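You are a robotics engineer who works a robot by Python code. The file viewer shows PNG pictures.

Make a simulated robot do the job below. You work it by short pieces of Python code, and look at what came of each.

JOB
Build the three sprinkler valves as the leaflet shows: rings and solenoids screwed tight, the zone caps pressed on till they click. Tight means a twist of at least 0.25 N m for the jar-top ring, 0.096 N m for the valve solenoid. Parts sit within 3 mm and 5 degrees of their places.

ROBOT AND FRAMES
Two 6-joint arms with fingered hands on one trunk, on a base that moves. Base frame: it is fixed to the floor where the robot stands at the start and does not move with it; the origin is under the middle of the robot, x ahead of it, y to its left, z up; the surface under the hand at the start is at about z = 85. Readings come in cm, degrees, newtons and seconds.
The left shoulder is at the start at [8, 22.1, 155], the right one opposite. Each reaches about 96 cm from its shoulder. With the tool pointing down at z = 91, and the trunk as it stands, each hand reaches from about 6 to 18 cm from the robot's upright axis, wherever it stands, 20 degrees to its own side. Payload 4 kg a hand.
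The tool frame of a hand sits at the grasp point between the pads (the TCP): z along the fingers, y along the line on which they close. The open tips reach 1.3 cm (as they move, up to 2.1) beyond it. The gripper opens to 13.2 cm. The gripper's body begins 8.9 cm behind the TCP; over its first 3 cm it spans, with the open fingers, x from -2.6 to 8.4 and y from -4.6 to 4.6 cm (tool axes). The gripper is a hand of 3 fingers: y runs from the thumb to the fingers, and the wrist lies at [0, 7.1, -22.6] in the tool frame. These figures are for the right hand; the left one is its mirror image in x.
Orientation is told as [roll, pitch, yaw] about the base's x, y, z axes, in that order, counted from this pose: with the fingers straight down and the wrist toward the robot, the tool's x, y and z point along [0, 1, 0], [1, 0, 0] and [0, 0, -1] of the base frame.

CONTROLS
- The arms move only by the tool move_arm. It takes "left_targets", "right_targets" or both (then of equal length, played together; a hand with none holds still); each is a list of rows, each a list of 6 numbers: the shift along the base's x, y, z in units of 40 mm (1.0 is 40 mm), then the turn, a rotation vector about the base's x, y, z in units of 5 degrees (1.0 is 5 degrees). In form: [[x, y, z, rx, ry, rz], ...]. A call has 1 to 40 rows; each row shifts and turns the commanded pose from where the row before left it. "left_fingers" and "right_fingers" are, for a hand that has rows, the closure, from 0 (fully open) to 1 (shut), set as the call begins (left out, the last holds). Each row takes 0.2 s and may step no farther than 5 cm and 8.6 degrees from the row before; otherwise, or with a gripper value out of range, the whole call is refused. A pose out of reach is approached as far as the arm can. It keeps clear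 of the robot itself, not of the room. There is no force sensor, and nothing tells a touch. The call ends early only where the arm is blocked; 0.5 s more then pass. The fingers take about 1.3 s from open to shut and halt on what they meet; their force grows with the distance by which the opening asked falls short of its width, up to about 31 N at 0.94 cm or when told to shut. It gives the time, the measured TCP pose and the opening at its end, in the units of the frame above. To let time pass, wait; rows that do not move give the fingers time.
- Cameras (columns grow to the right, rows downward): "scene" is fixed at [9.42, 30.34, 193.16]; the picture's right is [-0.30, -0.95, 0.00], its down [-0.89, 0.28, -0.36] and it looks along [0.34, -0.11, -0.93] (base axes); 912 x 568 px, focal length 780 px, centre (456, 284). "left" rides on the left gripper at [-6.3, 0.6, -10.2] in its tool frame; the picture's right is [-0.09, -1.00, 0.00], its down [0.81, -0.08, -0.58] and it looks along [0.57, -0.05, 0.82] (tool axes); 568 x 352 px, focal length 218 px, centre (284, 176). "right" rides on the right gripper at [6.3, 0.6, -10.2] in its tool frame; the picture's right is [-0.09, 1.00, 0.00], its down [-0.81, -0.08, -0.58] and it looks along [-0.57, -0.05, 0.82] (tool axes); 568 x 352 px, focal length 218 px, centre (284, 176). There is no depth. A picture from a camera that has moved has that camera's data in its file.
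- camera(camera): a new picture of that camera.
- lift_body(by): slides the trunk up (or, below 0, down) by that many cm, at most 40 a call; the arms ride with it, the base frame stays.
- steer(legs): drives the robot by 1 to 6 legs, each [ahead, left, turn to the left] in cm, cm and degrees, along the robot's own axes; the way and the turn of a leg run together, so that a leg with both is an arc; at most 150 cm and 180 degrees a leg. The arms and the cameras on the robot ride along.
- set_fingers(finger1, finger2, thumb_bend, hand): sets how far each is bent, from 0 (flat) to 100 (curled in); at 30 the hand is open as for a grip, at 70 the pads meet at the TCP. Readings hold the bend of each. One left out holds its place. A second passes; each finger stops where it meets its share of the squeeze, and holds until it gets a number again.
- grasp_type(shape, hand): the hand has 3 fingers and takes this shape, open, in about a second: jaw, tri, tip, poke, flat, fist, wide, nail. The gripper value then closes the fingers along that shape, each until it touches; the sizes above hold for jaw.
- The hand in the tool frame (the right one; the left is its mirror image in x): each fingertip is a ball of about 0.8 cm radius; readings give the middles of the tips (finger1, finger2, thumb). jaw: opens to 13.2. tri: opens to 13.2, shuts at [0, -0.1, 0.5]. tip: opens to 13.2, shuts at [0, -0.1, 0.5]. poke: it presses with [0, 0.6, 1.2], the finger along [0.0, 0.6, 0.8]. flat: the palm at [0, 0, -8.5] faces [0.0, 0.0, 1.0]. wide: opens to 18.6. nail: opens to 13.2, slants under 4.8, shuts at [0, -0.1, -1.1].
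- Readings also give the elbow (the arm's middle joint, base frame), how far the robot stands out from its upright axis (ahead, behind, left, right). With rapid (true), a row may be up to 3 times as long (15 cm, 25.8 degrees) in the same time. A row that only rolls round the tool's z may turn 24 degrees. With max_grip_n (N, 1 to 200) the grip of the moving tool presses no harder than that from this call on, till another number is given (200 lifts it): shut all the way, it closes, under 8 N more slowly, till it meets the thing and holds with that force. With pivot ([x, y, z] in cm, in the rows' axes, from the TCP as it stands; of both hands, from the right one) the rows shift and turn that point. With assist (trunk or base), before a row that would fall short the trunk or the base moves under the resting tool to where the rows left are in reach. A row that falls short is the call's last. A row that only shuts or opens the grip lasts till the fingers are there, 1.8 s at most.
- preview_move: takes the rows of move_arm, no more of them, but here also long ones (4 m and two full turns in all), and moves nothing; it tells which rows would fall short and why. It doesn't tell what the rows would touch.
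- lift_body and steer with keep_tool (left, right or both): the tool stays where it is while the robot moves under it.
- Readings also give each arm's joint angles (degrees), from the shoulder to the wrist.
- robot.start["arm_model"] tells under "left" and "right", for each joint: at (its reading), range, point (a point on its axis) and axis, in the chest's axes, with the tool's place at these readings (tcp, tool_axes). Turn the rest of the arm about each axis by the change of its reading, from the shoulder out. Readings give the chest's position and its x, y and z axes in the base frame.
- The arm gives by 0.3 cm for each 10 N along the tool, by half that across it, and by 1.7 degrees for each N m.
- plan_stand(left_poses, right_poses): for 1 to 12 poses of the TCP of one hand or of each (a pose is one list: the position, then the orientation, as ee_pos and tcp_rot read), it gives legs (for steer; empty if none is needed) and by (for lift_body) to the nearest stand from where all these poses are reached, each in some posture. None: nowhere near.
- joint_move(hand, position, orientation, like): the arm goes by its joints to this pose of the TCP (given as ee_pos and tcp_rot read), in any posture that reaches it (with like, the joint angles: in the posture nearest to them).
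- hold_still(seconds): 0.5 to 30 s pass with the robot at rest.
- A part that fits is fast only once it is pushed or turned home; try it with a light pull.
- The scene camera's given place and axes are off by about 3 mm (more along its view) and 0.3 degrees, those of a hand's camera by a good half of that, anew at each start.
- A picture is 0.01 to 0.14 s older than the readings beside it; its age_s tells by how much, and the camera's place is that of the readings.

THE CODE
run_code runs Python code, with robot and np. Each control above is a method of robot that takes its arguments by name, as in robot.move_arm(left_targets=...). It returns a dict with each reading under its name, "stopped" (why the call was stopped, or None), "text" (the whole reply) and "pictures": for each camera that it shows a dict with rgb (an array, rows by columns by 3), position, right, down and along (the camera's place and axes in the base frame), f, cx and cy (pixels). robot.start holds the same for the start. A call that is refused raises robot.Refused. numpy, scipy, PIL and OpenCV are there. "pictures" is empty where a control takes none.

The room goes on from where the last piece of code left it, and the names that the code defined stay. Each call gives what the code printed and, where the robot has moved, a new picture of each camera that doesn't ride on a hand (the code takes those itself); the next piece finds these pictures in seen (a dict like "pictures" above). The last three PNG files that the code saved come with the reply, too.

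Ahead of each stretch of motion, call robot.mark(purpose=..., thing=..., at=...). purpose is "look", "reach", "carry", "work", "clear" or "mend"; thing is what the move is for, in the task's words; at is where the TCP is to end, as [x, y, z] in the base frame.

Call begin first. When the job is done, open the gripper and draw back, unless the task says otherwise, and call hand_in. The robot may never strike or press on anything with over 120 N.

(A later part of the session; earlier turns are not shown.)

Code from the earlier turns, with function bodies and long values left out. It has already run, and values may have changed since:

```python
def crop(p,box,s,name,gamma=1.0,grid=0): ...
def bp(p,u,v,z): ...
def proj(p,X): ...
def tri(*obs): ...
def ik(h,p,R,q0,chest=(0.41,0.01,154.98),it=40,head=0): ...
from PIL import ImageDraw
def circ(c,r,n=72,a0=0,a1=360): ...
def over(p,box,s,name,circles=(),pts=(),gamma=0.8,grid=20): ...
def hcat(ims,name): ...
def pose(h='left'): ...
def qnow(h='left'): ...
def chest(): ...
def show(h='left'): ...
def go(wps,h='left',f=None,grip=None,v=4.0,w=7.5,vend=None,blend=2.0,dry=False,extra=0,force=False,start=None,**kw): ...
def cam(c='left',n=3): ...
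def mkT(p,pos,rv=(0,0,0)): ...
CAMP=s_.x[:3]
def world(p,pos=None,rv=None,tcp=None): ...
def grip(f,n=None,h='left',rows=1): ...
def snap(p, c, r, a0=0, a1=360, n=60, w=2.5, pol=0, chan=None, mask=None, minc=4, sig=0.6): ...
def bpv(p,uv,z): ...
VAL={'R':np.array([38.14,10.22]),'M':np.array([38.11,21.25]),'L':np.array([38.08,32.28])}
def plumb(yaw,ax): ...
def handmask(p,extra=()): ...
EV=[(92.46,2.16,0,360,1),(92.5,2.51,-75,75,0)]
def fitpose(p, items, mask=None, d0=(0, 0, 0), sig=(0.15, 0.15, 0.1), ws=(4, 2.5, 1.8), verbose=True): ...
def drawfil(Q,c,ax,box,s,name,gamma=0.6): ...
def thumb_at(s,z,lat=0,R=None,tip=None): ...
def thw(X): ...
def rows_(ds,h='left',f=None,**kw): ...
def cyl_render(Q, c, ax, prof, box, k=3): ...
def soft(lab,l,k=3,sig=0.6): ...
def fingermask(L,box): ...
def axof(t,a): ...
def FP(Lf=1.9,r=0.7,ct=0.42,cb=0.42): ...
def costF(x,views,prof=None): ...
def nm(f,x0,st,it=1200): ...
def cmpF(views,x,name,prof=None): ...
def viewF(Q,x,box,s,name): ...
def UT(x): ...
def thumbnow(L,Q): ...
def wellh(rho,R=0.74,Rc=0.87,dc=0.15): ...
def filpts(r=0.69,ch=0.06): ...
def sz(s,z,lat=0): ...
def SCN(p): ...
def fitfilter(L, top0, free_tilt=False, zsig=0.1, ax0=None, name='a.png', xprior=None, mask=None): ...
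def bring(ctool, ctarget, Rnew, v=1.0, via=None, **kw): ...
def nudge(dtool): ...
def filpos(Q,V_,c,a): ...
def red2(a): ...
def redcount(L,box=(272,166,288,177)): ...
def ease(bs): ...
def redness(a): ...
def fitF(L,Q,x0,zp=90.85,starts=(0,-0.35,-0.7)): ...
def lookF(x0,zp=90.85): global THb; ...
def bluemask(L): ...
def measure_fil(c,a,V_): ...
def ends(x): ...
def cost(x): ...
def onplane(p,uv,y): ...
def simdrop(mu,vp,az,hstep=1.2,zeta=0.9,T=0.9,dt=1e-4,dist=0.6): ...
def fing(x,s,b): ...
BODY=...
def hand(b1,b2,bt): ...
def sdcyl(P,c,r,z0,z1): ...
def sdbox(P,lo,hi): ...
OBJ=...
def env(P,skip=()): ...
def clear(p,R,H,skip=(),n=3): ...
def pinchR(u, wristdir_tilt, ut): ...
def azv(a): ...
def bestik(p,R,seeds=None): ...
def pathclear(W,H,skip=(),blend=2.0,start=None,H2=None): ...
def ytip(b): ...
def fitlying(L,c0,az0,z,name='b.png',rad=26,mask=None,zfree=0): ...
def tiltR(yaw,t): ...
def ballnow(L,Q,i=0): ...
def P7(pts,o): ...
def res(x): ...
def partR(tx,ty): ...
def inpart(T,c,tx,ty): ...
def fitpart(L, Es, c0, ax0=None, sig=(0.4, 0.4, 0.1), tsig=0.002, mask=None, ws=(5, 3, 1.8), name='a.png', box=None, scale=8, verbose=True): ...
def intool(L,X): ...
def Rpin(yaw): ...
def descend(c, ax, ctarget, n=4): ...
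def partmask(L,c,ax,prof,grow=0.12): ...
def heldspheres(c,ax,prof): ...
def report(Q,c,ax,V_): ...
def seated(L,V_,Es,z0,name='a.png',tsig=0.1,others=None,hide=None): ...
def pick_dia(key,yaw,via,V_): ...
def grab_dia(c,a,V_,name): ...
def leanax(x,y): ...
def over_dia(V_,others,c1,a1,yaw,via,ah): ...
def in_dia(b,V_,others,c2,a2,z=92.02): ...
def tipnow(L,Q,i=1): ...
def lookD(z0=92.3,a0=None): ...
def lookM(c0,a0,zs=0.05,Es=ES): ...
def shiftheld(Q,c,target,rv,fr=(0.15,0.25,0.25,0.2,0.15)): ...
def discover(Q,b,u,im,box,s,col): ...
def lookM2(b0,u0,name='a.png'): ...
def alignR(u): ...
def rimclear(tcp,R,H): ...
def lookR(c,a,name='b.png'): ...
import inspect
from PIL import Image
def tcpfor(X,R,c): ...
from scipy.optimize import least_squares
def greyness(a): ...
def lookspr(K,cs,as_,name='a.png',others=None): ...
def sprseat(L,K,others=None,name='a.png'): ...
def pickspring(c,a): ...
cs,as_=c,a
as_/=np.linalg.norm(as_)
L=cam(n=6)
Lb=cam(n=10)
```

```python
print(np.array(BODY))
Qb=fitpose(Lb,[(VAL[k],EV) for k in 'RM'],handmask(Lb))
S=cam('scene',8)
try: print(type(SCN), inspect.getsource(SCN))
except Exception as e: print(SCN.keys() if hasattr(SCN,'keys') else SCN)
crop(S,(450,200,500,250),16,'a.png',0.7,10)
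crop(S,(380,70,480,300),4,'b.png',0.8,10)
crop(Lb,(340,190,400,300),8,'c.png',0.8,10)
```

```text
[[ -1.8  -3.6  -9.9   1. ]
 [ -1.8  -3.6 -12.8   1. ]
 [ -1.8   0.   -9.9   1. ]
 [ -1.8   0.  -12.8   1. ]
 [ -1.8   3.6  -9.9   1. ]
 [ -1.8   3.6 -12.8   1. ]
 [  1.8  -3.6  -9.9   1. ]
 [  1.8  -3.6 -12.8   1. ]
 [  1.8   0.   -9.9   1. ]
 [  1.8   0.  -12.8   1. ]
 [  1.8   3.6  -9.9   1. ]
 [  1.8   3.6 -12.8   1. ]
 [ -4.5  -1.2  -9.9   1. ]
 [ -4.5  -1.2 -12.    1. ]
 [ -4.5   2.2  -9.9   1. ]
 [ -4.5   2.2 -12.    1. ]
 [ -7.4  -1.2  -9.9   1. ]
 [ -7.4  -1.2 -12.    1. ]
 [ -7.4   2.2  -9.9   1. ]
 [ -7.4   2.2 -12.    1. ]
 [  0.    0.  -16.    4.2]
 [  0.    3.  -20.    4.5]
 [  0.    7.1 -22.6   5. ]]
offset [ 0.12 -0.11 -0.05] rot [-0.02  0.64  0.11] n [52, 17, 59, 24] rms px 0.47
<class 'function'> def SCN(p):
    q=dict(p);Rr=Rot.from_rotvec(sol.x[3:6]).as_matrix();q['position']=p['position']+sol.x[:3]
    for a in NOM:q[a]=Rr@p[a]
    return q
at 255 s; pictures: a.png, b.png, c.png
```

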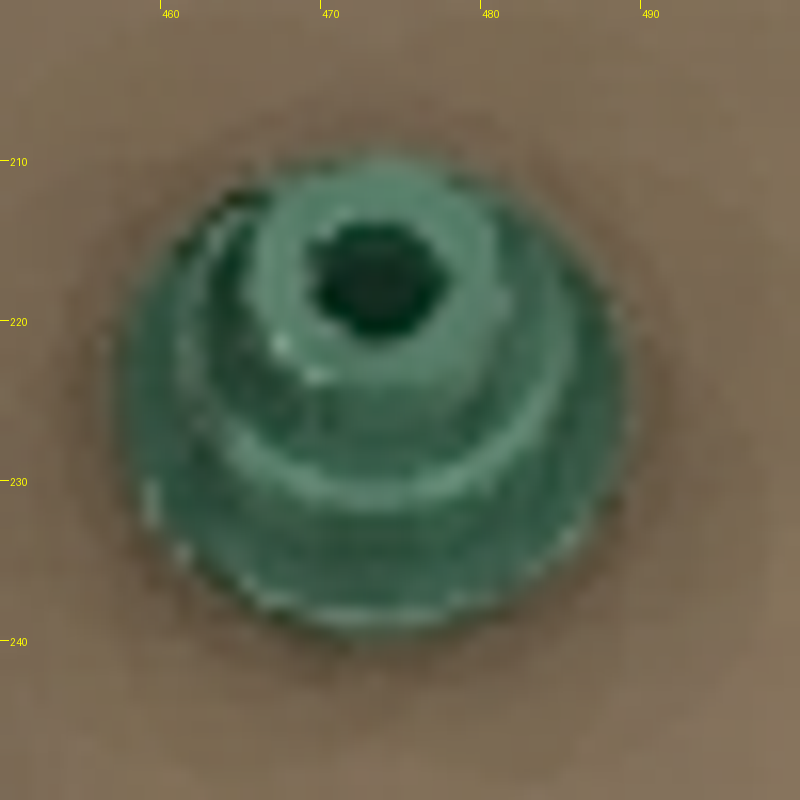

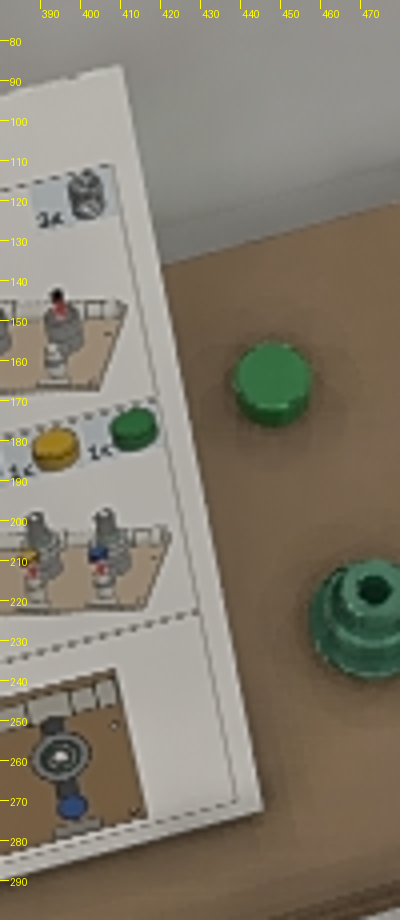

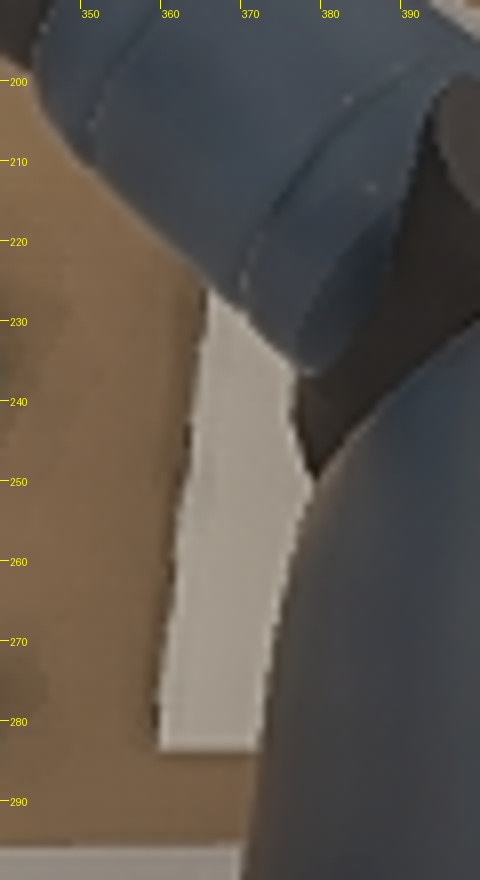

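```python
Sq=SCN(S);Wb=world(Lb)
print('top',tri((Sq,473.6,217.4),(Wb,323.6,251.9)) if True else 0)
print('leaflet corner',bp(Sq,445.5,272.5,85.4),[bp(Sq,410,86,z) for z in (108,110,112,114)], 'base plate',bp(Wb,359.8,283.8,85.4),bp(Wb,366,226,85.4))
for cx,cy in [(57.72,12.75)]:
    prof=[(85.1,2.3),(85.55,2.3),(85.55,1.75),(87.2,1.75),(87.2,1.15),(88.45,1.15),(88.45,0.62)]
    cs_=[(np.array([cx,cy,z]),r) for z,r in prof]
    hcat([over(Sq,(450,200,500,250),12,None,circles=cs_,grid=10),over(Wb,(298,215,348,265),12,None,circles=cs_,grid=10)],'a.png')
```

```text
top (array([57.46, 12.77, 88.7 ]), [0.05, 0.05])
leaflet corner [51.57 18.95 85.4 ] [array([ 69.09,  18.04, 108.  ]), array([ 67.69,  18.33, 110.  ]), array([ 66.29,  18.61, 112.  ]), array([ 64.89,  18.9 , 114.  ])] base plate [71.18 18.73 85.4 ] [56.6  18.95 85.4 ]
at 255 s; pictures: a.png
```

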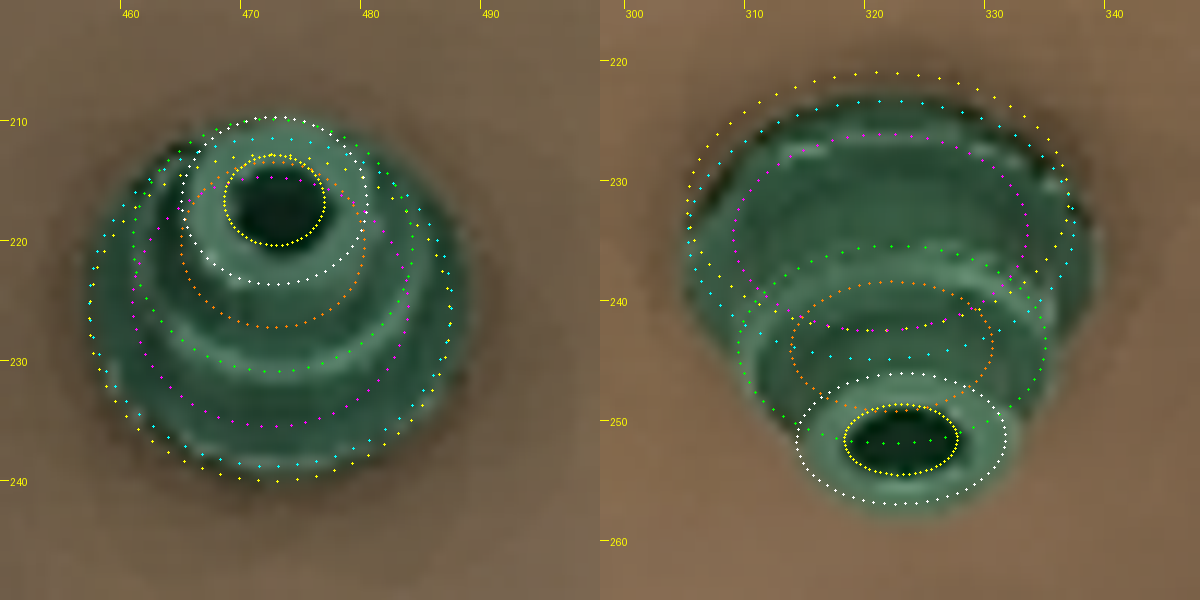

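```python
PB=[(0,0.4,2.1),(0.4,0.8,2.45),(0.8,2.2,1.78),(2.2,3.4,1.17)]
for k in ('bon1','bon2','bon3'):OBJ[k]=(OBJ[k][0],[(2.45,85.95),(1.78,87.35),(1.17,88.55)])
CB=np.array([0,0.1,0.49])
for yaw in (-135,-145,-155,-165):
    R=tiltR(yaw,1.8);tg=tcpfor([57.7,12.75,86.95],R,CB)
    q,e=ik('left',tg,R,qnow('left'),chest())
    print(yaw,tg,q.round(),round(e,2),clear(tg,R,hand(56,56,56),n=4),clear(tg+[0,0,3],R,hand(56,56,56),n=2))
    print('   at valve',ik('left',np.array([38.14,10.22,96]),R,qnow('left'),chest())[0].round())
```

```text
-135 [57.78 12.83 87.44] [ -17.   19.   53.  -39.  -59. -101.] 0.0 [(0.3, 'bon3', 30), (0.48, 'table', 43), (0.93, 'leaflet', 45), (5.9, 'capG', 34)] [(1.34, 'leaflet', 45), (1.58, 'bon3', 30)]
   at valve [ -32.  -12.  105.  -37.  -85. -102.]
-145 [57.79 12.82 87.44] [ -16.   17.   56.  -37.  -53. -112.] 0.0 [(0.3, 'bon3', 30), (0.48, 'table', 43), (1.27, 'leaflet', 45), (5.29, 'capG', 34)] [(1.38, 'leaflet', 45), (1.58, 'bon3', 30)]
   at valve [ -32.  -13.  106.  -36.  -78. -110.]
-155 [57.8  12.8  87.44] [ -15.   16.   58.  -32.  -48. -123.] 0.0 [(0.3, 'bon3', 30), (0.48, 'table', 43), (1.04, 'leaflet', 57), (4.79, 'capG', 34)] [(1.58, 'bon3', 30), (1.72, 'leaflet', 45)]
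   at valve [ -31.  -15.  107.  -33.  -72. -120.]
-165 [57.81 12.78 87.44] [ -14.   15.   60.  -26.  -43. -137.] 0.0 [(0.3, 'bon3', 30), (0.48, 'table', 43), (0.52, 'leaflet', 61), (4.46, 'capG', 34)] [(1.58, 'bon3', 30), (1.69, 'leaflet', 57)]
   at valve [ -29.  -16.  108.  -28.  -66. -130.]
at 255 s; pictures: none, as the robot has not moved
```

```python
R=tiltR(-150,1.8);tg=tcpfor([57.7,12.75,86.95],R,CB)
W=[([44,10.8,97.2],tiltR(-122,2.5)),([55.5,12.0,94.0],R),(tg+[0,0,3.2],R)]
pathclear(W,hand(56,56,56),blend=3)
robot.mark(purpose="reach",thing="first bonnet",at=[float(x) for x in tg])
go(W,f=0.635,blend=3,vend=1.0);show()
L=cam(n=8)
Image.fromarray(np.clip(L['rgb'],0,255).astype(np.uint8)).resize((1136,704)).save('b.png')
Wd=world(L)
prof=[(85.1,2.1),(85.5,2.45),(85.9,2.45),(85.9,1.78),(87.3,1.78),(87.3,1.17),(88.5,1.17),(88.5,0.62)]
over(Wd,(230,80,330,190),10,'a.png',circles=[(np.array([57.7,12.75,z]),r) for z,r in prof],grid=10,gamma=0.6)
```

```text
closest ((1.58, 'leaflet', 45), array([57.7, 12.8, 90.7]))
t 257.9 stop None pos [57.8, 12.87, 90.67] rot [0.1, -2.2, -150.2] w 4.83 
  tips [[-1.19, 3.21, 0.43], [1.19, 3.23, 0.49], [-0.02, -3.3, 0.43]] bend [56.0, 55.0, 55.0] 
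  q [-15.6, 13.6, 0.0, 67.4, -31.5, -56.5, -122.7] chest [0.5, 0.09, 158.18]
at 258 s; pictures: scene, b.png, a.png
```

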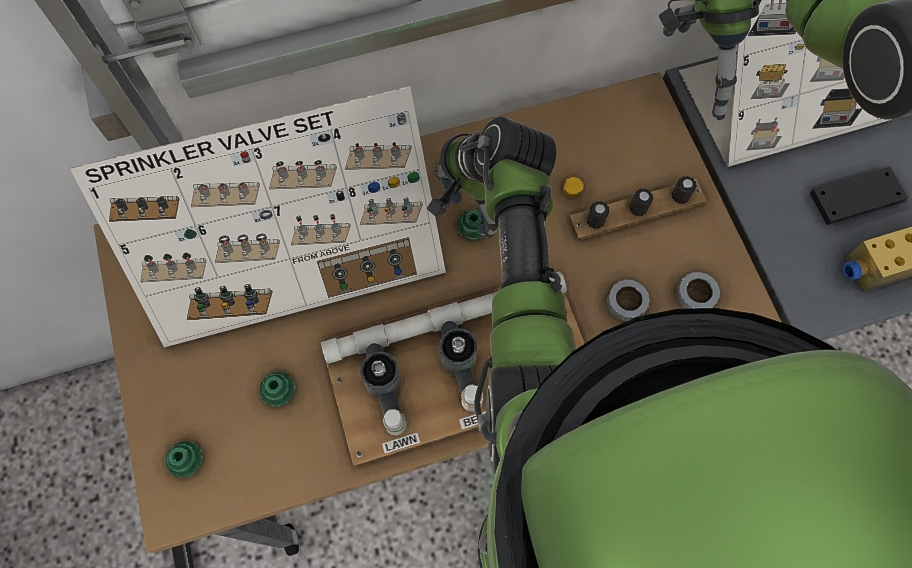

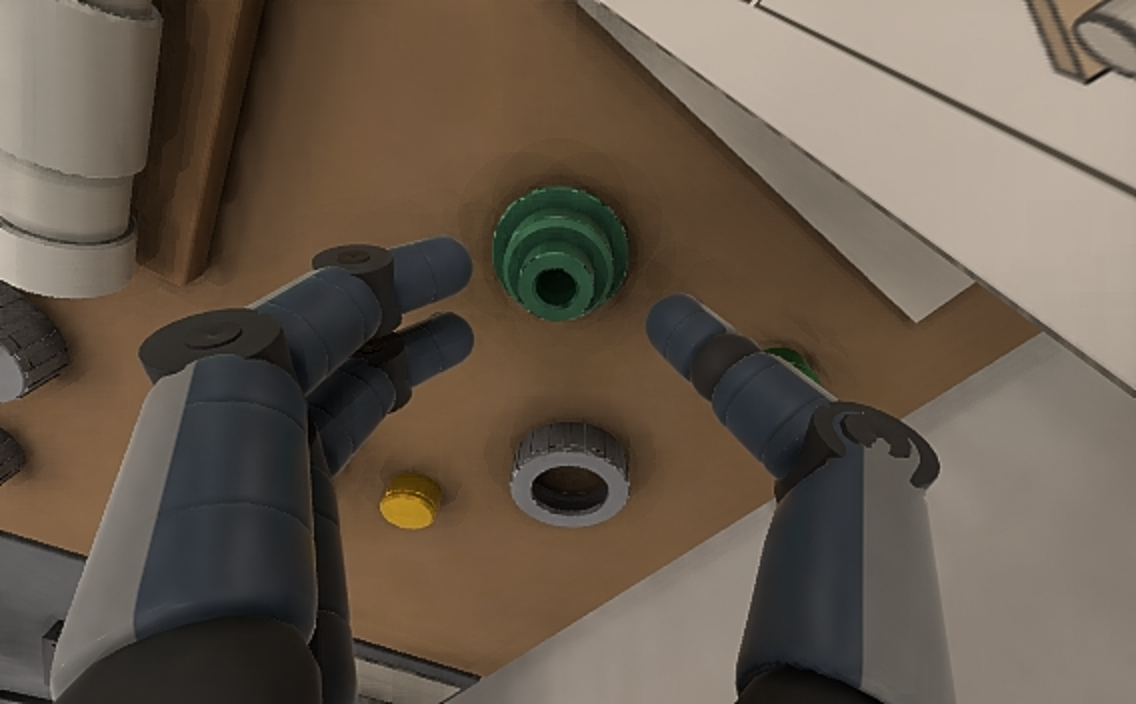

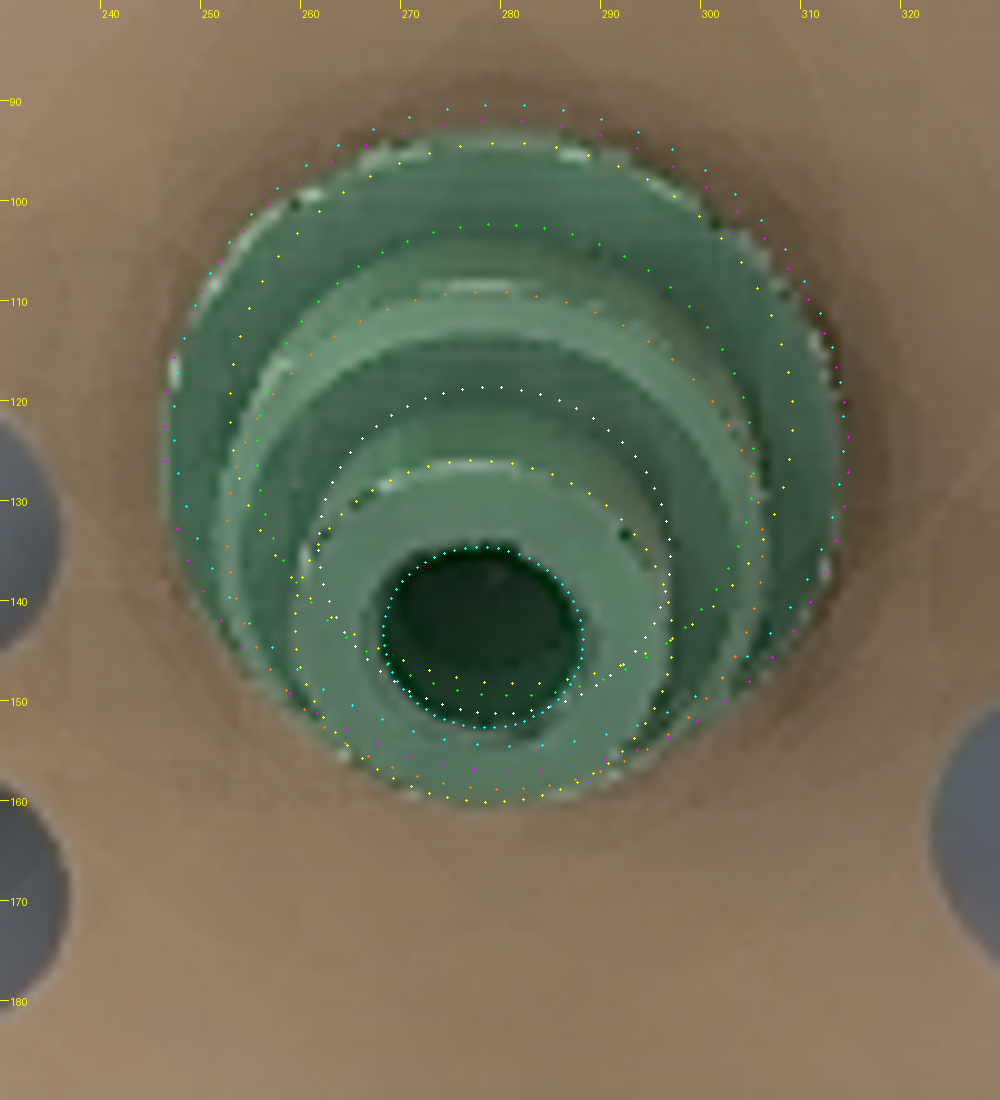

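```python
az=np.degrees(np.arctan2(12.75-Wd['position'][1],57.7-Wd['position'][0]))
def greenness(a): return 100*(a[...,1]+5)/(a[...,0]+5)
X0=np.array([57.7,12.72])
E={'hole':(88.5,0.64,0,360,1,None),'boss':(88.5,1.17,-50,50,-1,greenness),'bossN':(88.5,1.17,120,240,-1,None),'midN':(87.3,1.78,130,230,-1,None),'fl':(85.9,2.42,60,300,-1,greenness),'midin':(87.3,1.55,110,250,1,None),'midbase':(86.0,1.78,140,220,-1,None)}
UV={k:snap(Wd,np.r_[X0,z],r,az+a0,az+a1,n=30,w=2.5,pol=pol,chan=ch,minc=1.5) for k,(z,r,a0,a1,pol,ch) in E.items()}
azb=np.degrees(np.arctan2(12.75-Wb['position'][1],57.7-Wb['position'][0]))
UVb={'hole':snap(Wb,np.r_[57.65,12.85,88.55],0.64,0,360,n=30,w=2.5,pol=1)}
def res(x):
    o=[]
    for P,uv in((Wd,UV['hole']),(Wb,UVb['hole'])):
        X=bpv(P,uv,x[2]);o.append(np.hypot(X[:,0]-x[0],X[:,1]-x[1])-x[3])
    return np.concatenate(o)
s=least_squares(res,[57.7,12.75,88.5,0.64]);print(s.x,np.abs(s.fun).max());cx,cy,zt,_=s.x
for k in E:
    def res(x):
        X=bpv(Wd,UV[k],x[0]);return np.hypot(X[:,0]-cx,X[:,1]-cy)-x[1]
    s=least_squares(res,E[k][:2]);print(k,len(UV[k]),s.x,np.abs(s.fun).max().round(3))
im=crop(Wd,(230,80,330,190),10,None,0.6,10);d=ImageDraw.Draw(im)
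for k in UV:
    for u,v in (UV[k]-[230,80])*10:d.ellipse([u-2,v-2,u+2,v+2],fill=(255,0,0))
im.save('a.png')
```

```text
[57.66 12.78 88.54  0.63] 0.15483257345205592
hole 30 [88.58  0.64] 0.13
boss 30 [88.02  1.48] 0.023
bossN 25 [88.8   1.25] 0.106
midN 25 [87.08  1.71] 0.079
fl 28 [86.2   2.36] 0.065
midin 30 [87.67  1.6 ] 0.01
midbase 26 [86.98  1.93] 0.048
at 258 s; pictures: a.png
```

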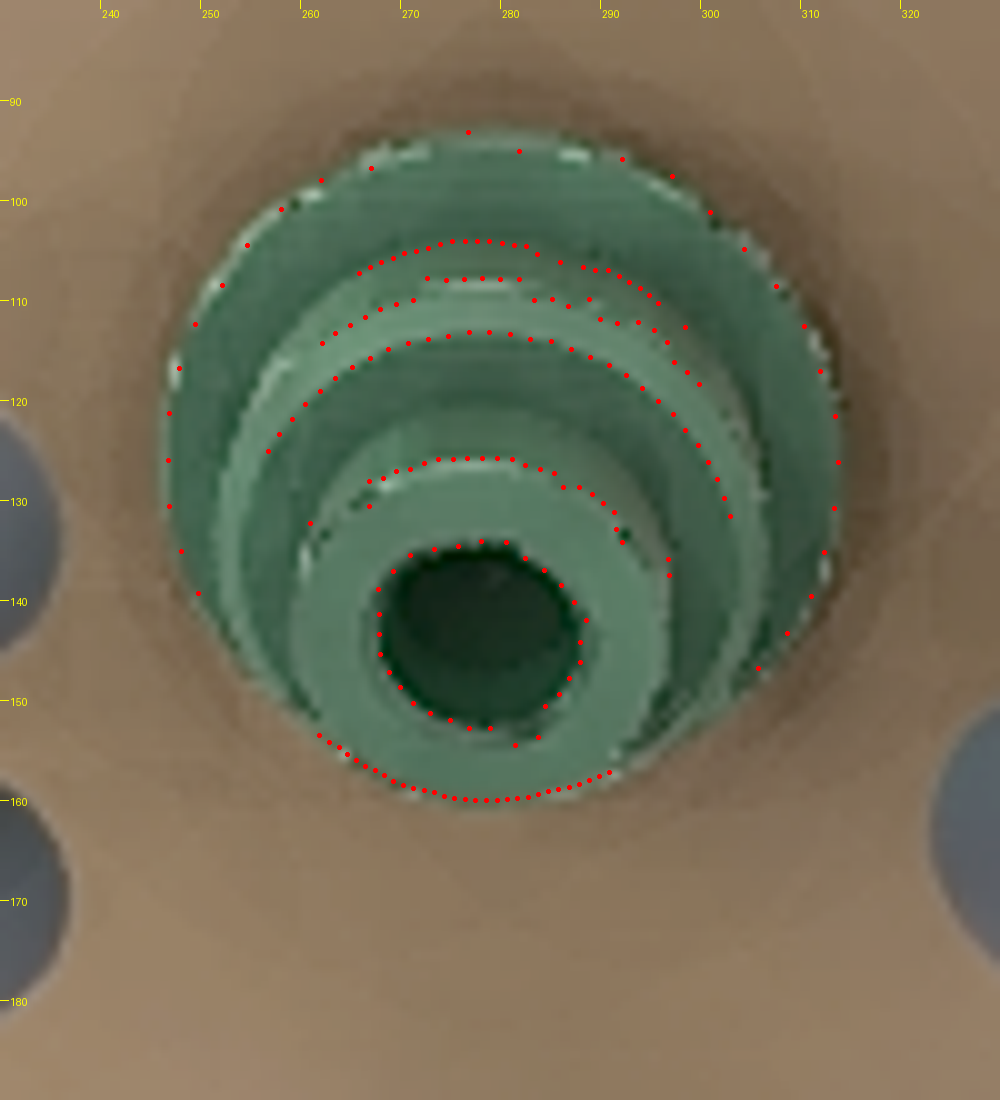

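```python
PB=[(0,0.5,2.1),(0.5,1.0,2.39),(1.0,2.25,1.8),(2.25,3.45,1.18)]
EB=[(3.45,0.635,40,320,1),(3.45,1.19,-45,45,0),(0.95,2.40,60,300,0)]
c0=L['R'].T@(np.r_[57.68,12.76,85.1]-L['tcp'])
c,a=fitpart(L,EB,c0,sig=(0.2,0.2,0.05),ws=(3,2,1.5),name=None)
TB=[0,0.04,2.38]
rows_(descend(c,a,TB));show()
L=cam(n=6)
c,a=fitpart(L,EB,TB,sig=(0.2,0.2,0.15),ws=(3,2,1.5),name='a.png')
```

```text
base [ 0.04 -0.05  5.59] lean [-0.08 -2.21] n [21, 14, 35] rms 0.52 | world [57.68 12.75 85.08]
t 259.1 stop None pos [57.77, 12.84, 87.48] rot [0.1, -2.1, -150.2] w 4.83 
  tips [[-1.19, 3.21, 0.43], [1.19, 3.23, 0.49], [-0.02, -3.3, 0.43]] bend [56.0, 55.0, 55.0] 
  q [-15.6, 15.5, 0.0, 59.0, -34.2, -51.0, -118.2] chest [0.47, 0.1, 158.18]
base [0.06 0.03 2.43] lean [-0.06 -2.11] n [15, 15, 33] rms 0.49 | world [57.7  12.73 85.05]
at 259 s; pictures: scene, a.png
```

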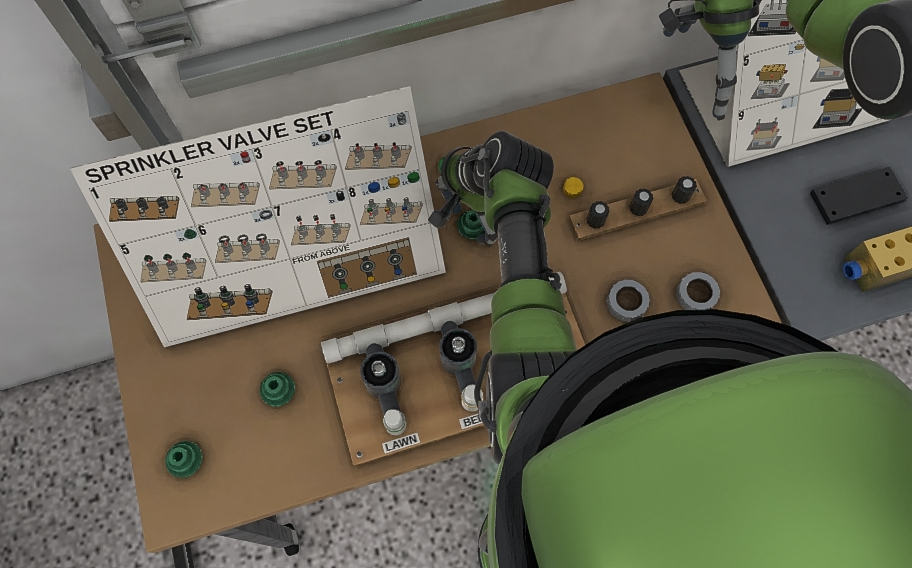

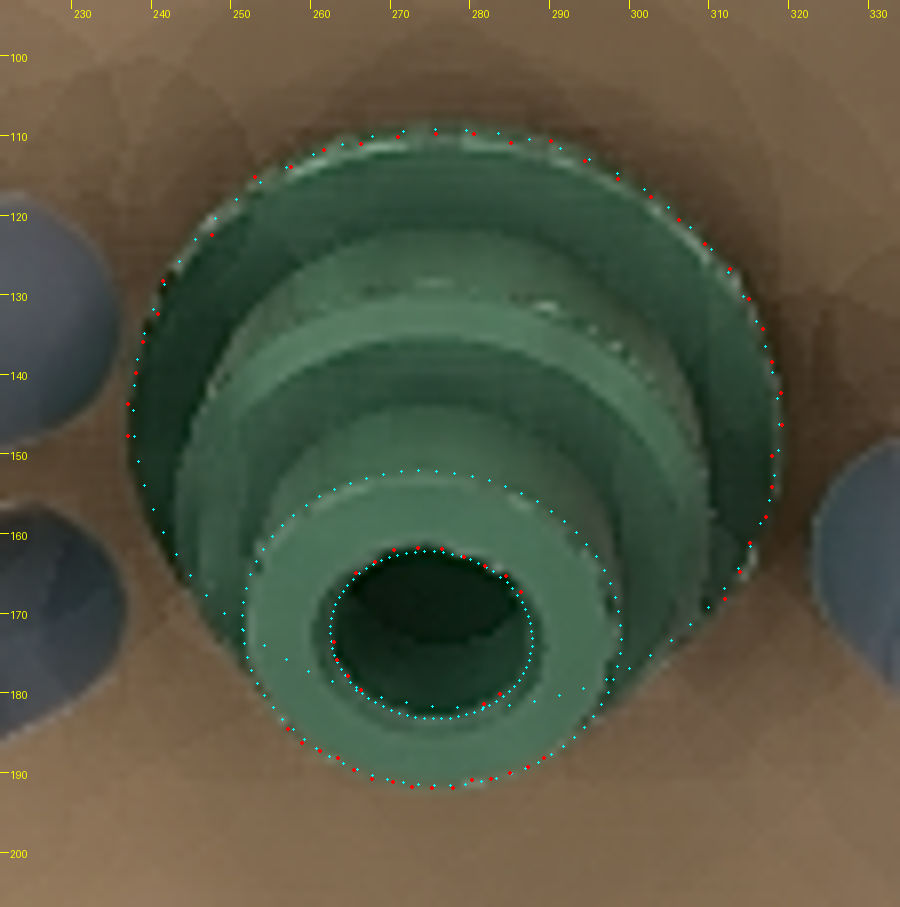

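```python
grip(0.9,10);show()
L=cam(n=6)
c,a=fitpart(L,EB,c,ax0=a,sig=(0.2,0.2,0.03),tsig=0.05,ws=(3,2,1.5),name='a.png')
```

```text
t 260.2 stop None pos [57.79, 12.85, 87.44] rot [0.1, -2.1, -150.2] w 3.2 
  tips [[-1.23, 2.26, 0.44], [1.3, 2.42, 0.48], [0.03, -2.16, 0.25]] bend [61.0, 61.0, 61.0] 
  q [-15.6, 15.5, 0.0, 59.0, -34.2, -51.0, -118.2] chest [0.5, 0.1, 158.17]
base [ 0.17 -0.05  2.42] lean [ 1.73 -4.71] n [22, 15, 14] rms 0.48 | world [57.84 12.68 85.02]
at 260 s; pictures: scene, a.png
```

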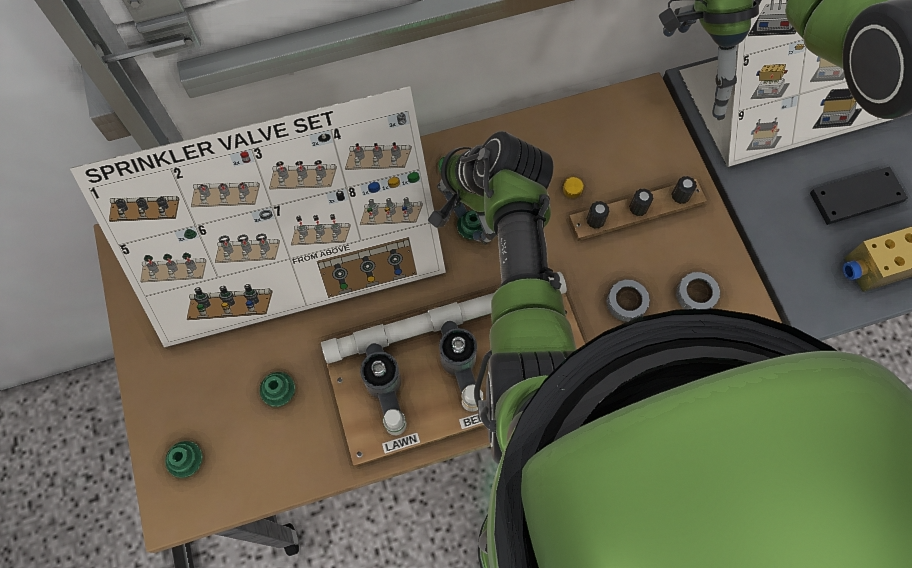

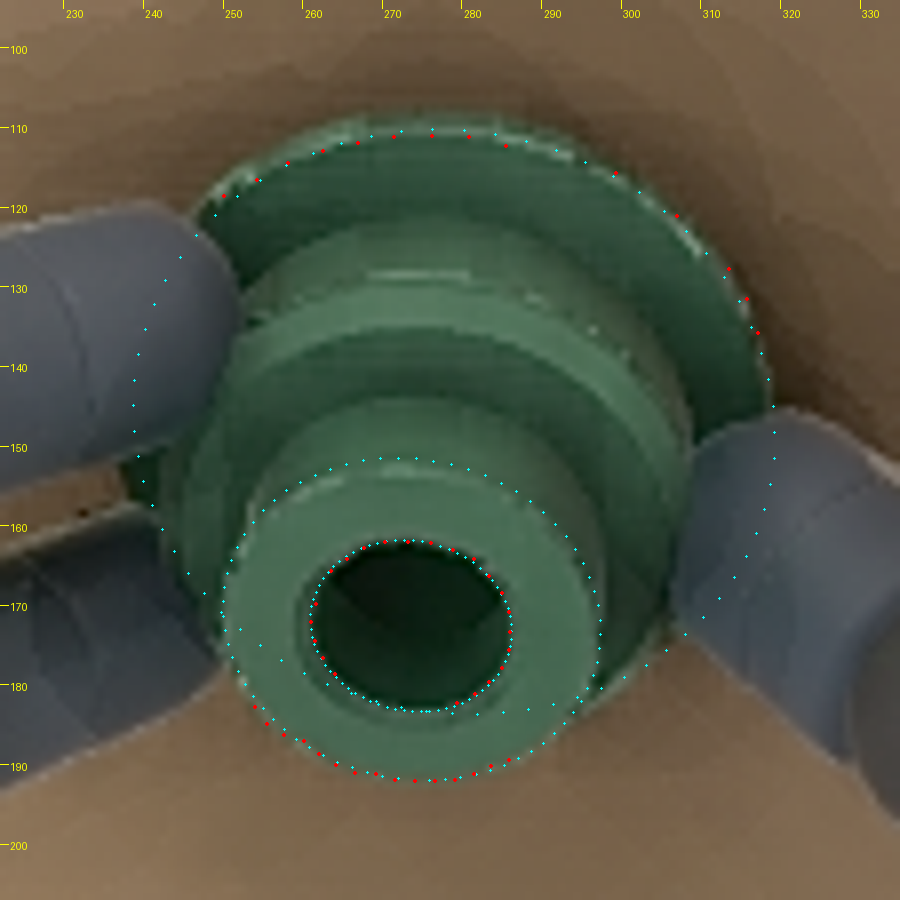

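```python
_snap0=globals().get('_snap0',snap)
def snap(p,c,r,a0=0,a1=360,n=60,w=2.5,pol=0,chan=None,mask=None,minc=4,sig=0.6):
    if pol=='g':return _snap0(p,c,r,a0,a1,n,w,-1,greenness,mask,3,sig)
    if pol=='G':return _snap0(p,c,r,a0,a1,n,w,1,greenness,mask,3,sig)
    return _snap0(p,c,r,a0,a1,n,w,pol,chan,mask,minc,sig)
EB=[(3.45,0.635,40,320,1),(3.45,1.19,-45,45,'g'),(0.7,2.40,100,260,'g')]
c,a=fitpart(L,EB,[0.06,0.1,2.42],sig=(0.2,0.2,0.03),tsig=0.05,ws=(3,2,1.5),name=None)
q=inpart(mkT(L,CAMP),c,a[0]/a[2],a[1]/a[2])
box=(225,95,335,200);im=crop(L,box,9,None,0.6,10);d=ImageDraw.Draw(im)
for z,r,col in [(0.5,2.4,(255,0,0)),(1.0,2.4,(255,255,0)),(1.0,1.8,(255,0,255)),(2.25,1.8,(0,255,255)),(2.25,1.18,(255,128,0)),(3.45,1.18,(255,255,255))]:
    for u,v in (proj(q,circ(np.r_[0,0,z],r,90))-box[:2])*9:d.ellipse([u-1,v-1,u+1,v+1],fill=col)
im.save('a.png')
Rq=partR(a[0]/a[2],a[1]/a[2])
for t in L['tips']:x=Rq.T@(t-c);print(np.hypot(*x[:2]).round(2),x[2].round(2))
```

```text
base [0.12 0.06 2.43] lean [ 1.11 -2.84] n [22, 15, 13] rms 0.32 | world [57.72 12.67 85.01]
2.48 2.12
2.57 2.04
2.32 2.07
at 260 s; pictures: a.png
```

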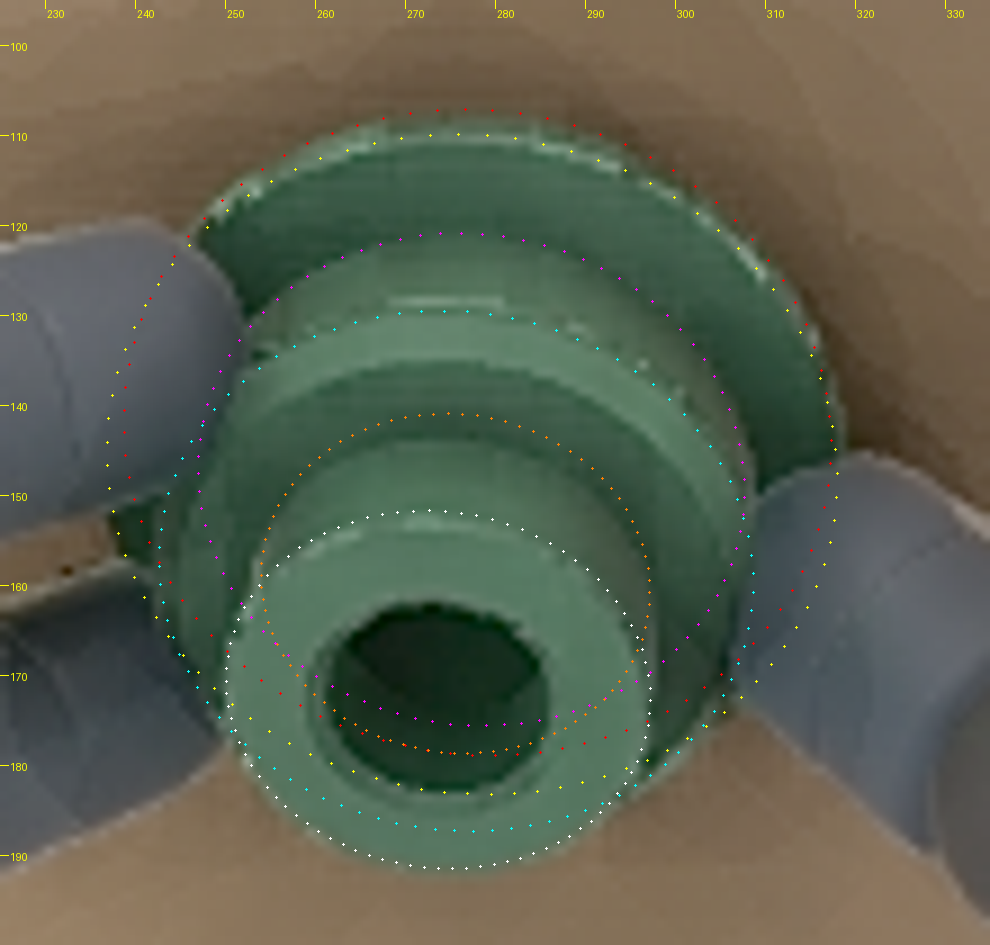

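```python
robot.mark(purpose="mend",thing="grip on the first bonnet, too high",at=[57.8,12.85,87.2])
rows_([(0,0,0),(0,0,-0.1),(0,0,-0.12)],f=0.72);show()
grip(0.9,10);show()
L=cam(n=6)
c,a=fitpart(L,EB,[0.06,0.1,2.21],sig=(0.2,0.2,0.1),tsig=0.05,ws=(3,2,1.5),name='a.png')
def tipsin(L,c,a):
    Rq=partR(a[0]/a[2],a[1]/a[2]);print('tips r,h',[(float(np.hypot(*x[:2]).round(2)),float(x[2].round(2))) for x in (L['tips']-c)@Rq])
tipsin(L,c,a)
```

```text
t 261.8 stop None pos [57.81, 12.72, 87.18] rot [0.1, -2.1, -150.2] w 3.74 
  tips [[-1.21, 2.56, 0.5], [1.22, 2.54, 0.5], [0.1, -2.69, 0.38]] bend [59.0, 59.0, 59.0] 
  q [-15.8, 15.7, 0.0, 58.3, -34.5, -50.7, -117.7] chest [0.45, 0.1, 158.18]
t 262.6 stop None pos [57.78, 12.71, 87.26] rot [0.1, -2.1, -150.3] w 3.28 
  tips [[-1.25, 2.45, 0.53], [1.21, 2.39, 0.52], [0.07, -2.29, 0.29]] bend [60.0, 60.0, 60.0] 
  q [-15.7, 15.8, 0.0, 58.3, -34.5, -50.6, -117.8] chest [0.46, 0.08, 158.18]
base [ 0.12 -0.08  2.38] lean [ 2.31 -2.88] n [22, 15, 13] rms 0.37 | world [57.84 12.6  84.88]
tips r,h [(2.76, 2.03), (2.65, 1.93), (2.31, 1.97)]
at 263 s; pictures: scene, a.png
```

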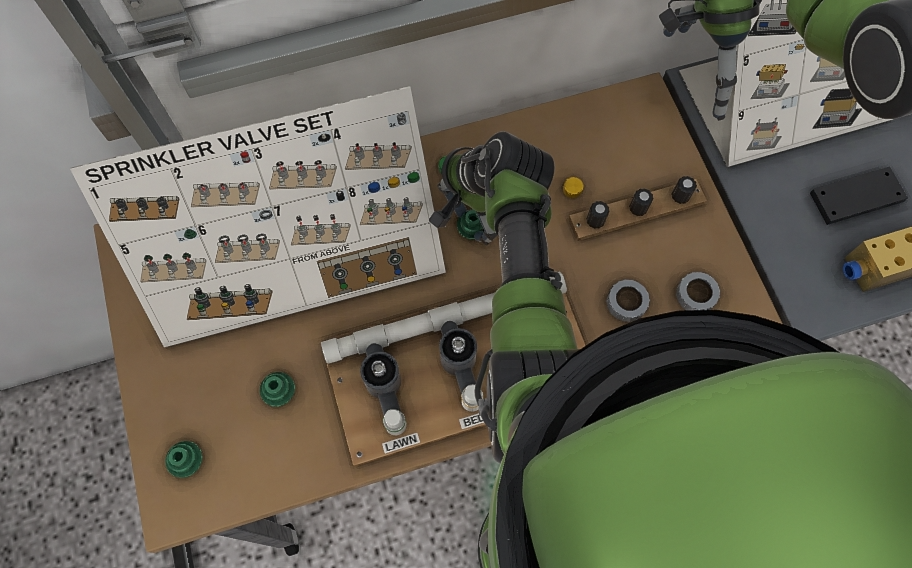

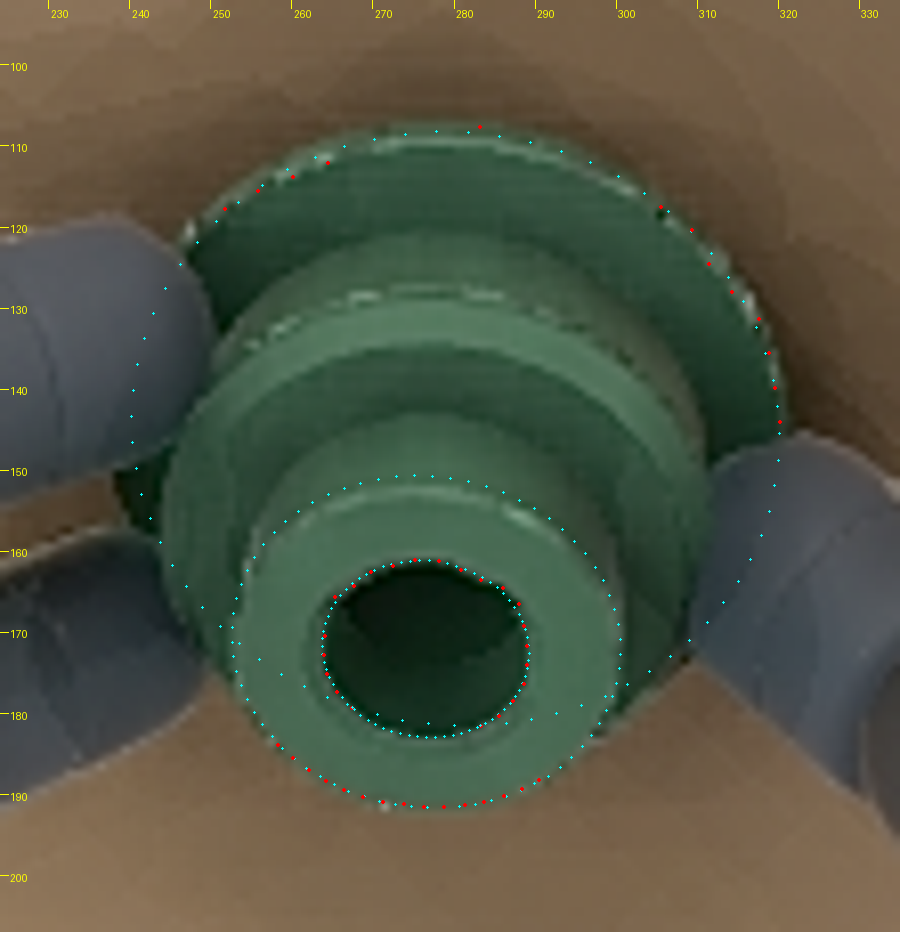

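```python
c,a=fitpart(L,EB[:2],[0.06,0.05,2.26],sig=(0.2,0.2,0.05),ws=(3,2,1.5),name=None)
cb,ab=c,a
OBJ.pop('bon3')
p,R=pose();Rn=plumb(-150,ab)
tg=tcpfor([*VAL['R'],93.3+0.1],Rn,cb);print(tg)
robot.mark(purpose="carry",thing="first bonnet onto the right valve",at=[float(x) for x in tg-[0,0,1.3]])
W=[(p+[-0.2,-0.3,3.5],R),([50,11.3,96.5],Rn),(tg+[3.5,0.2,2.4],Rn),(tg+[0,0,1.9],Rn),(tg,Rn)]
H=np.vstack([hand(60,60,60),heldspheres(cb,ab,PB)])
pathclear(W[:4],H,skip=('table',),blend=1.5)
go(W[:4]+[(tg+[0,0,1.0],Rn)],v=3.2,vend=0.5,blend=1.5);show()
L=cam(n=8)
Image.fromarray(np.clip(L['rgb'],0,255).astype(np.uint8)).resize((1136,704)).save('b.png')
c,a=fitpart(L,EB,cb,ax0=ab,sig=(0.2,0.2,0.03),tsig=0.05,ws=(3,2,1.5),name='a.png',box=(225,80,335,200),scale=9)
```

```text
base [-0.1  -0.04  2.26] lean [-0.09 -2.1 ] n [22, 15] rms 0.25 | world [57.69 12.77 85.  ]
[38.23 10.16 95.66]
closest ((1.29, 'leaflet', 57), array([57.8, 12.7, 87.3]))
t 265.2 stop None pos [38.2, 10.17, 96.55] rot [0.3, -1.8, -149.6] w 3.17 
  tips [[-1.25, 2.45, 0.53], [1.18, 2.45, 0.62], [0.07, -2.29, 0.29]] bend [60.0, 60.0, 61.0] 
  q [-31.6, -14.5, 0.0, 108.4, -34.2, -76.0, -114.9] chest [0.4, -0.05, 158.23]
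base [-0.2  -0.    2.24] lean [-1.99 -2.05] n [18, 15, 18] rms 0.25 | world [38.05 10.29 94.31]
at 265 s; pictures: scene, b.png, a.png
```

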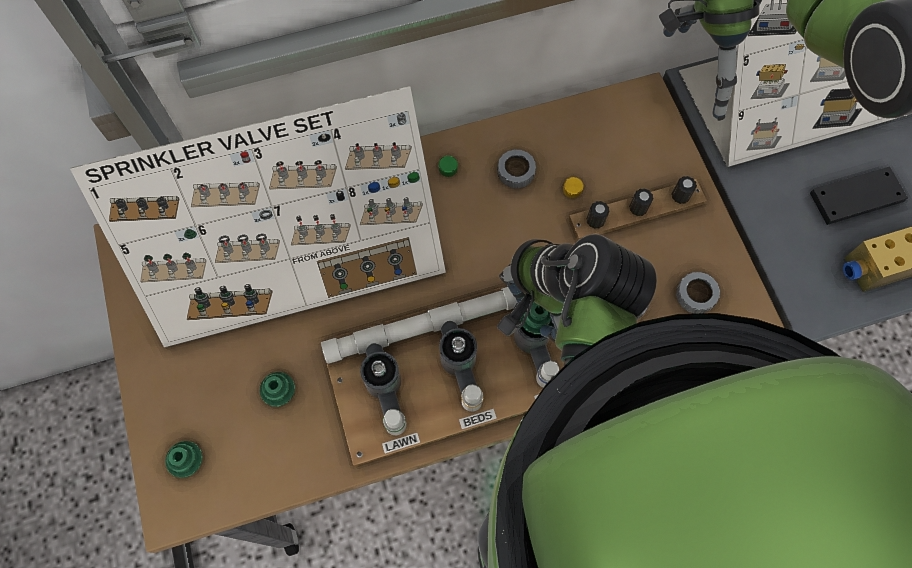

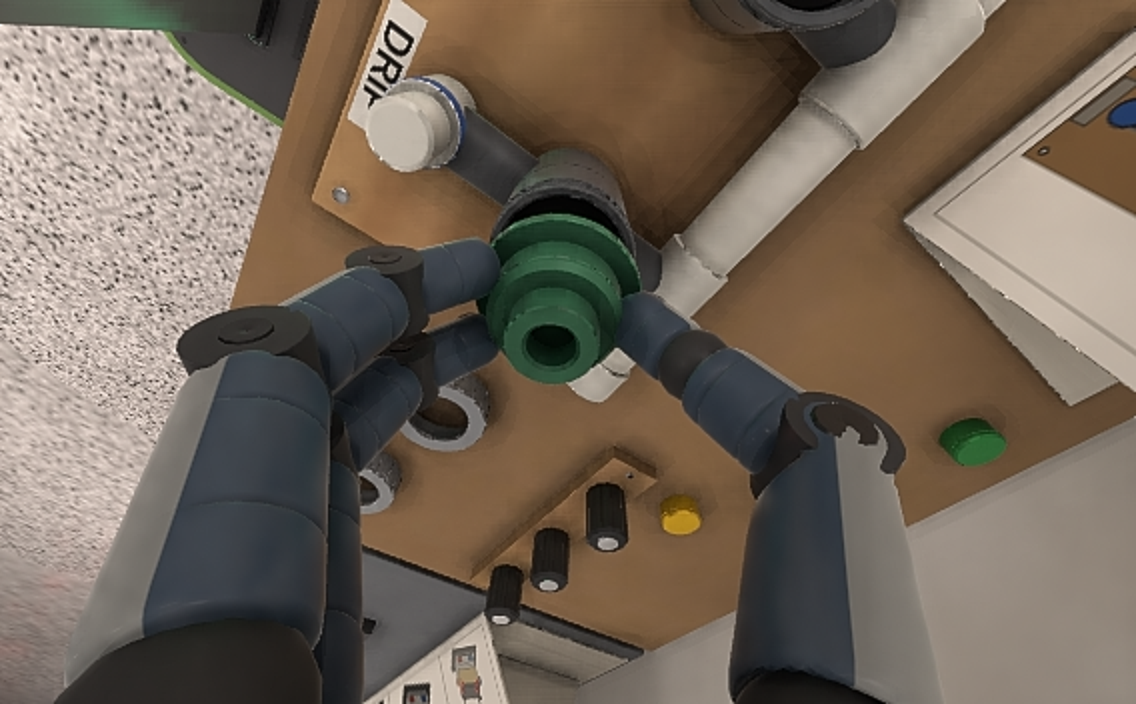

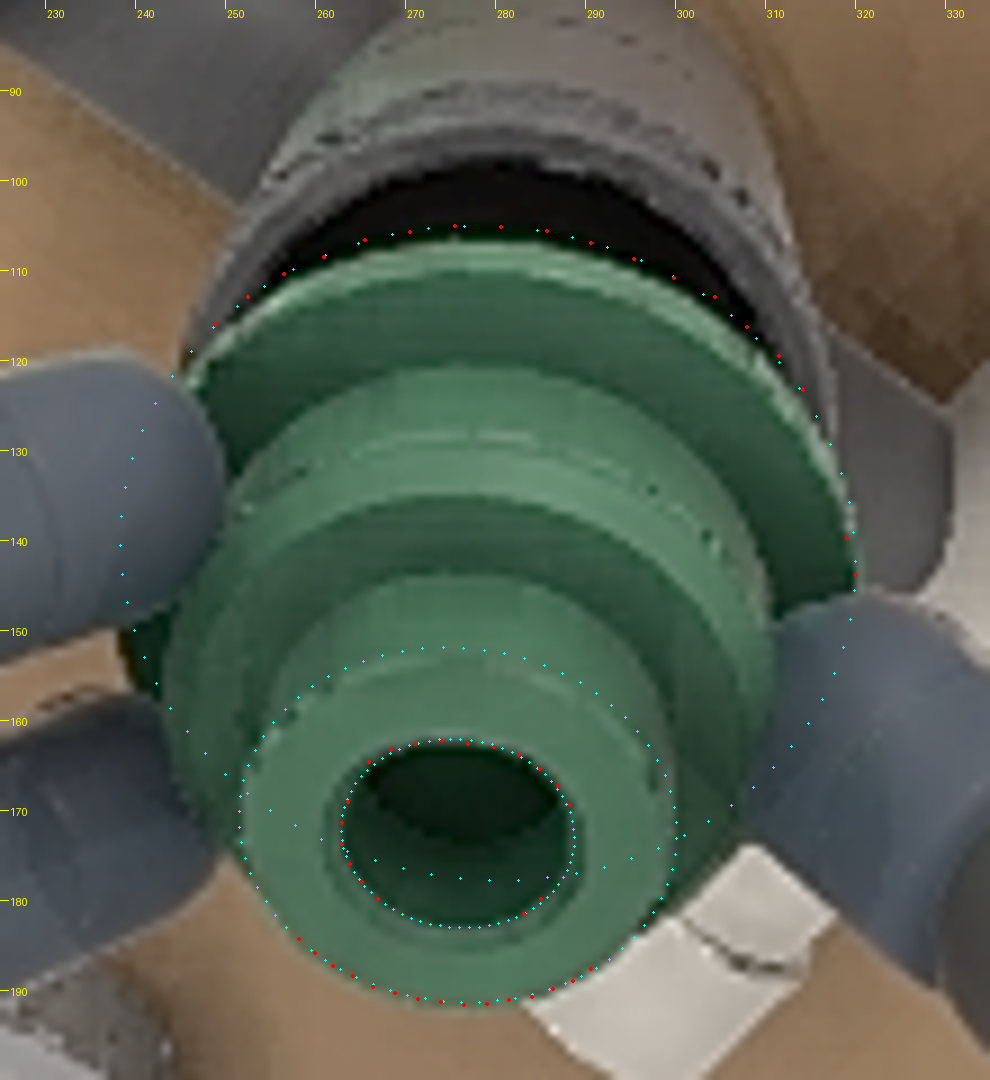

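```python
EB=[(3.45,0.635,40,320,1),(3.45,1.19,-45,45,'g'),(0.5,2.40,110,250,0)]
def lookbon(K,cb,ab,others=(),name='a.png',refit=True):
    L=cam(n=8);m=partmask(L,cb,ab,PB,grow=0.08)|handmask(L)
    items=[(VAL[K],[(92.46,2.16,90,270,1)])]+[(VAL[k],EV) for k in others]
    Q=fitpose(L,items,m,sig=(0.15,0.15,0.06))
    c,a=(fitpart(L,EB[:2],cb,ax0=ab,sig=(0.2,0.2,0.03),tsig=0.002,ws=(3,2,1.5),name=None) if refit else (cb,ab))
    b=report(Q,c,a,K)
    box=(225,80,335,200);im=crop(L,box,9,None,0.6,10);d=ImageDraw.Draw(im)
    q=inpart(mkT(L,CAMP),c,a[0]/a[2],a[1]/a[2])
    for z,r,col in [(0.5,2.4,(255,0,0)),(1.0,2.4,(255,0,255)),(3.45,0.635,(255,255,255))]:
        for u,v in (proj(q,circ(np.r_[0,0,z],r,90))-box[:2])*9:d.ellipse([u-1,v-1,u+1,v+1],fill=col)
    for z,r,col in [(92.46,2.16,(255,255,0)),(92.5,2.51,(0,255,255))]:
        for u,v in (proj(Q,circ(np.r_[VAL[K],z],r,90))-box[:2])*9:d.ellipse([u-1,v-1,u+1,v+1],fill=col)
    im.save(name);return L,Q,c,a,b
L,Q,c,a,b=lookbon('R',cb,ab)
```

```text
offset [ 0.06  0.05 -0.  ] rot [ 0.01 -0.02  0.01] n [17] rms px 0.29
base [-0.08 -0.    2.27] lean [-0.1 -2.1] n [17, 15] rms 0.27 | world [38.11 10.19 94.28]
base rel. axis [ 0.03  0.03 94.28] tilt x,y deg [-0.4  0. ]
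at 265 s; pictures: a.png
```

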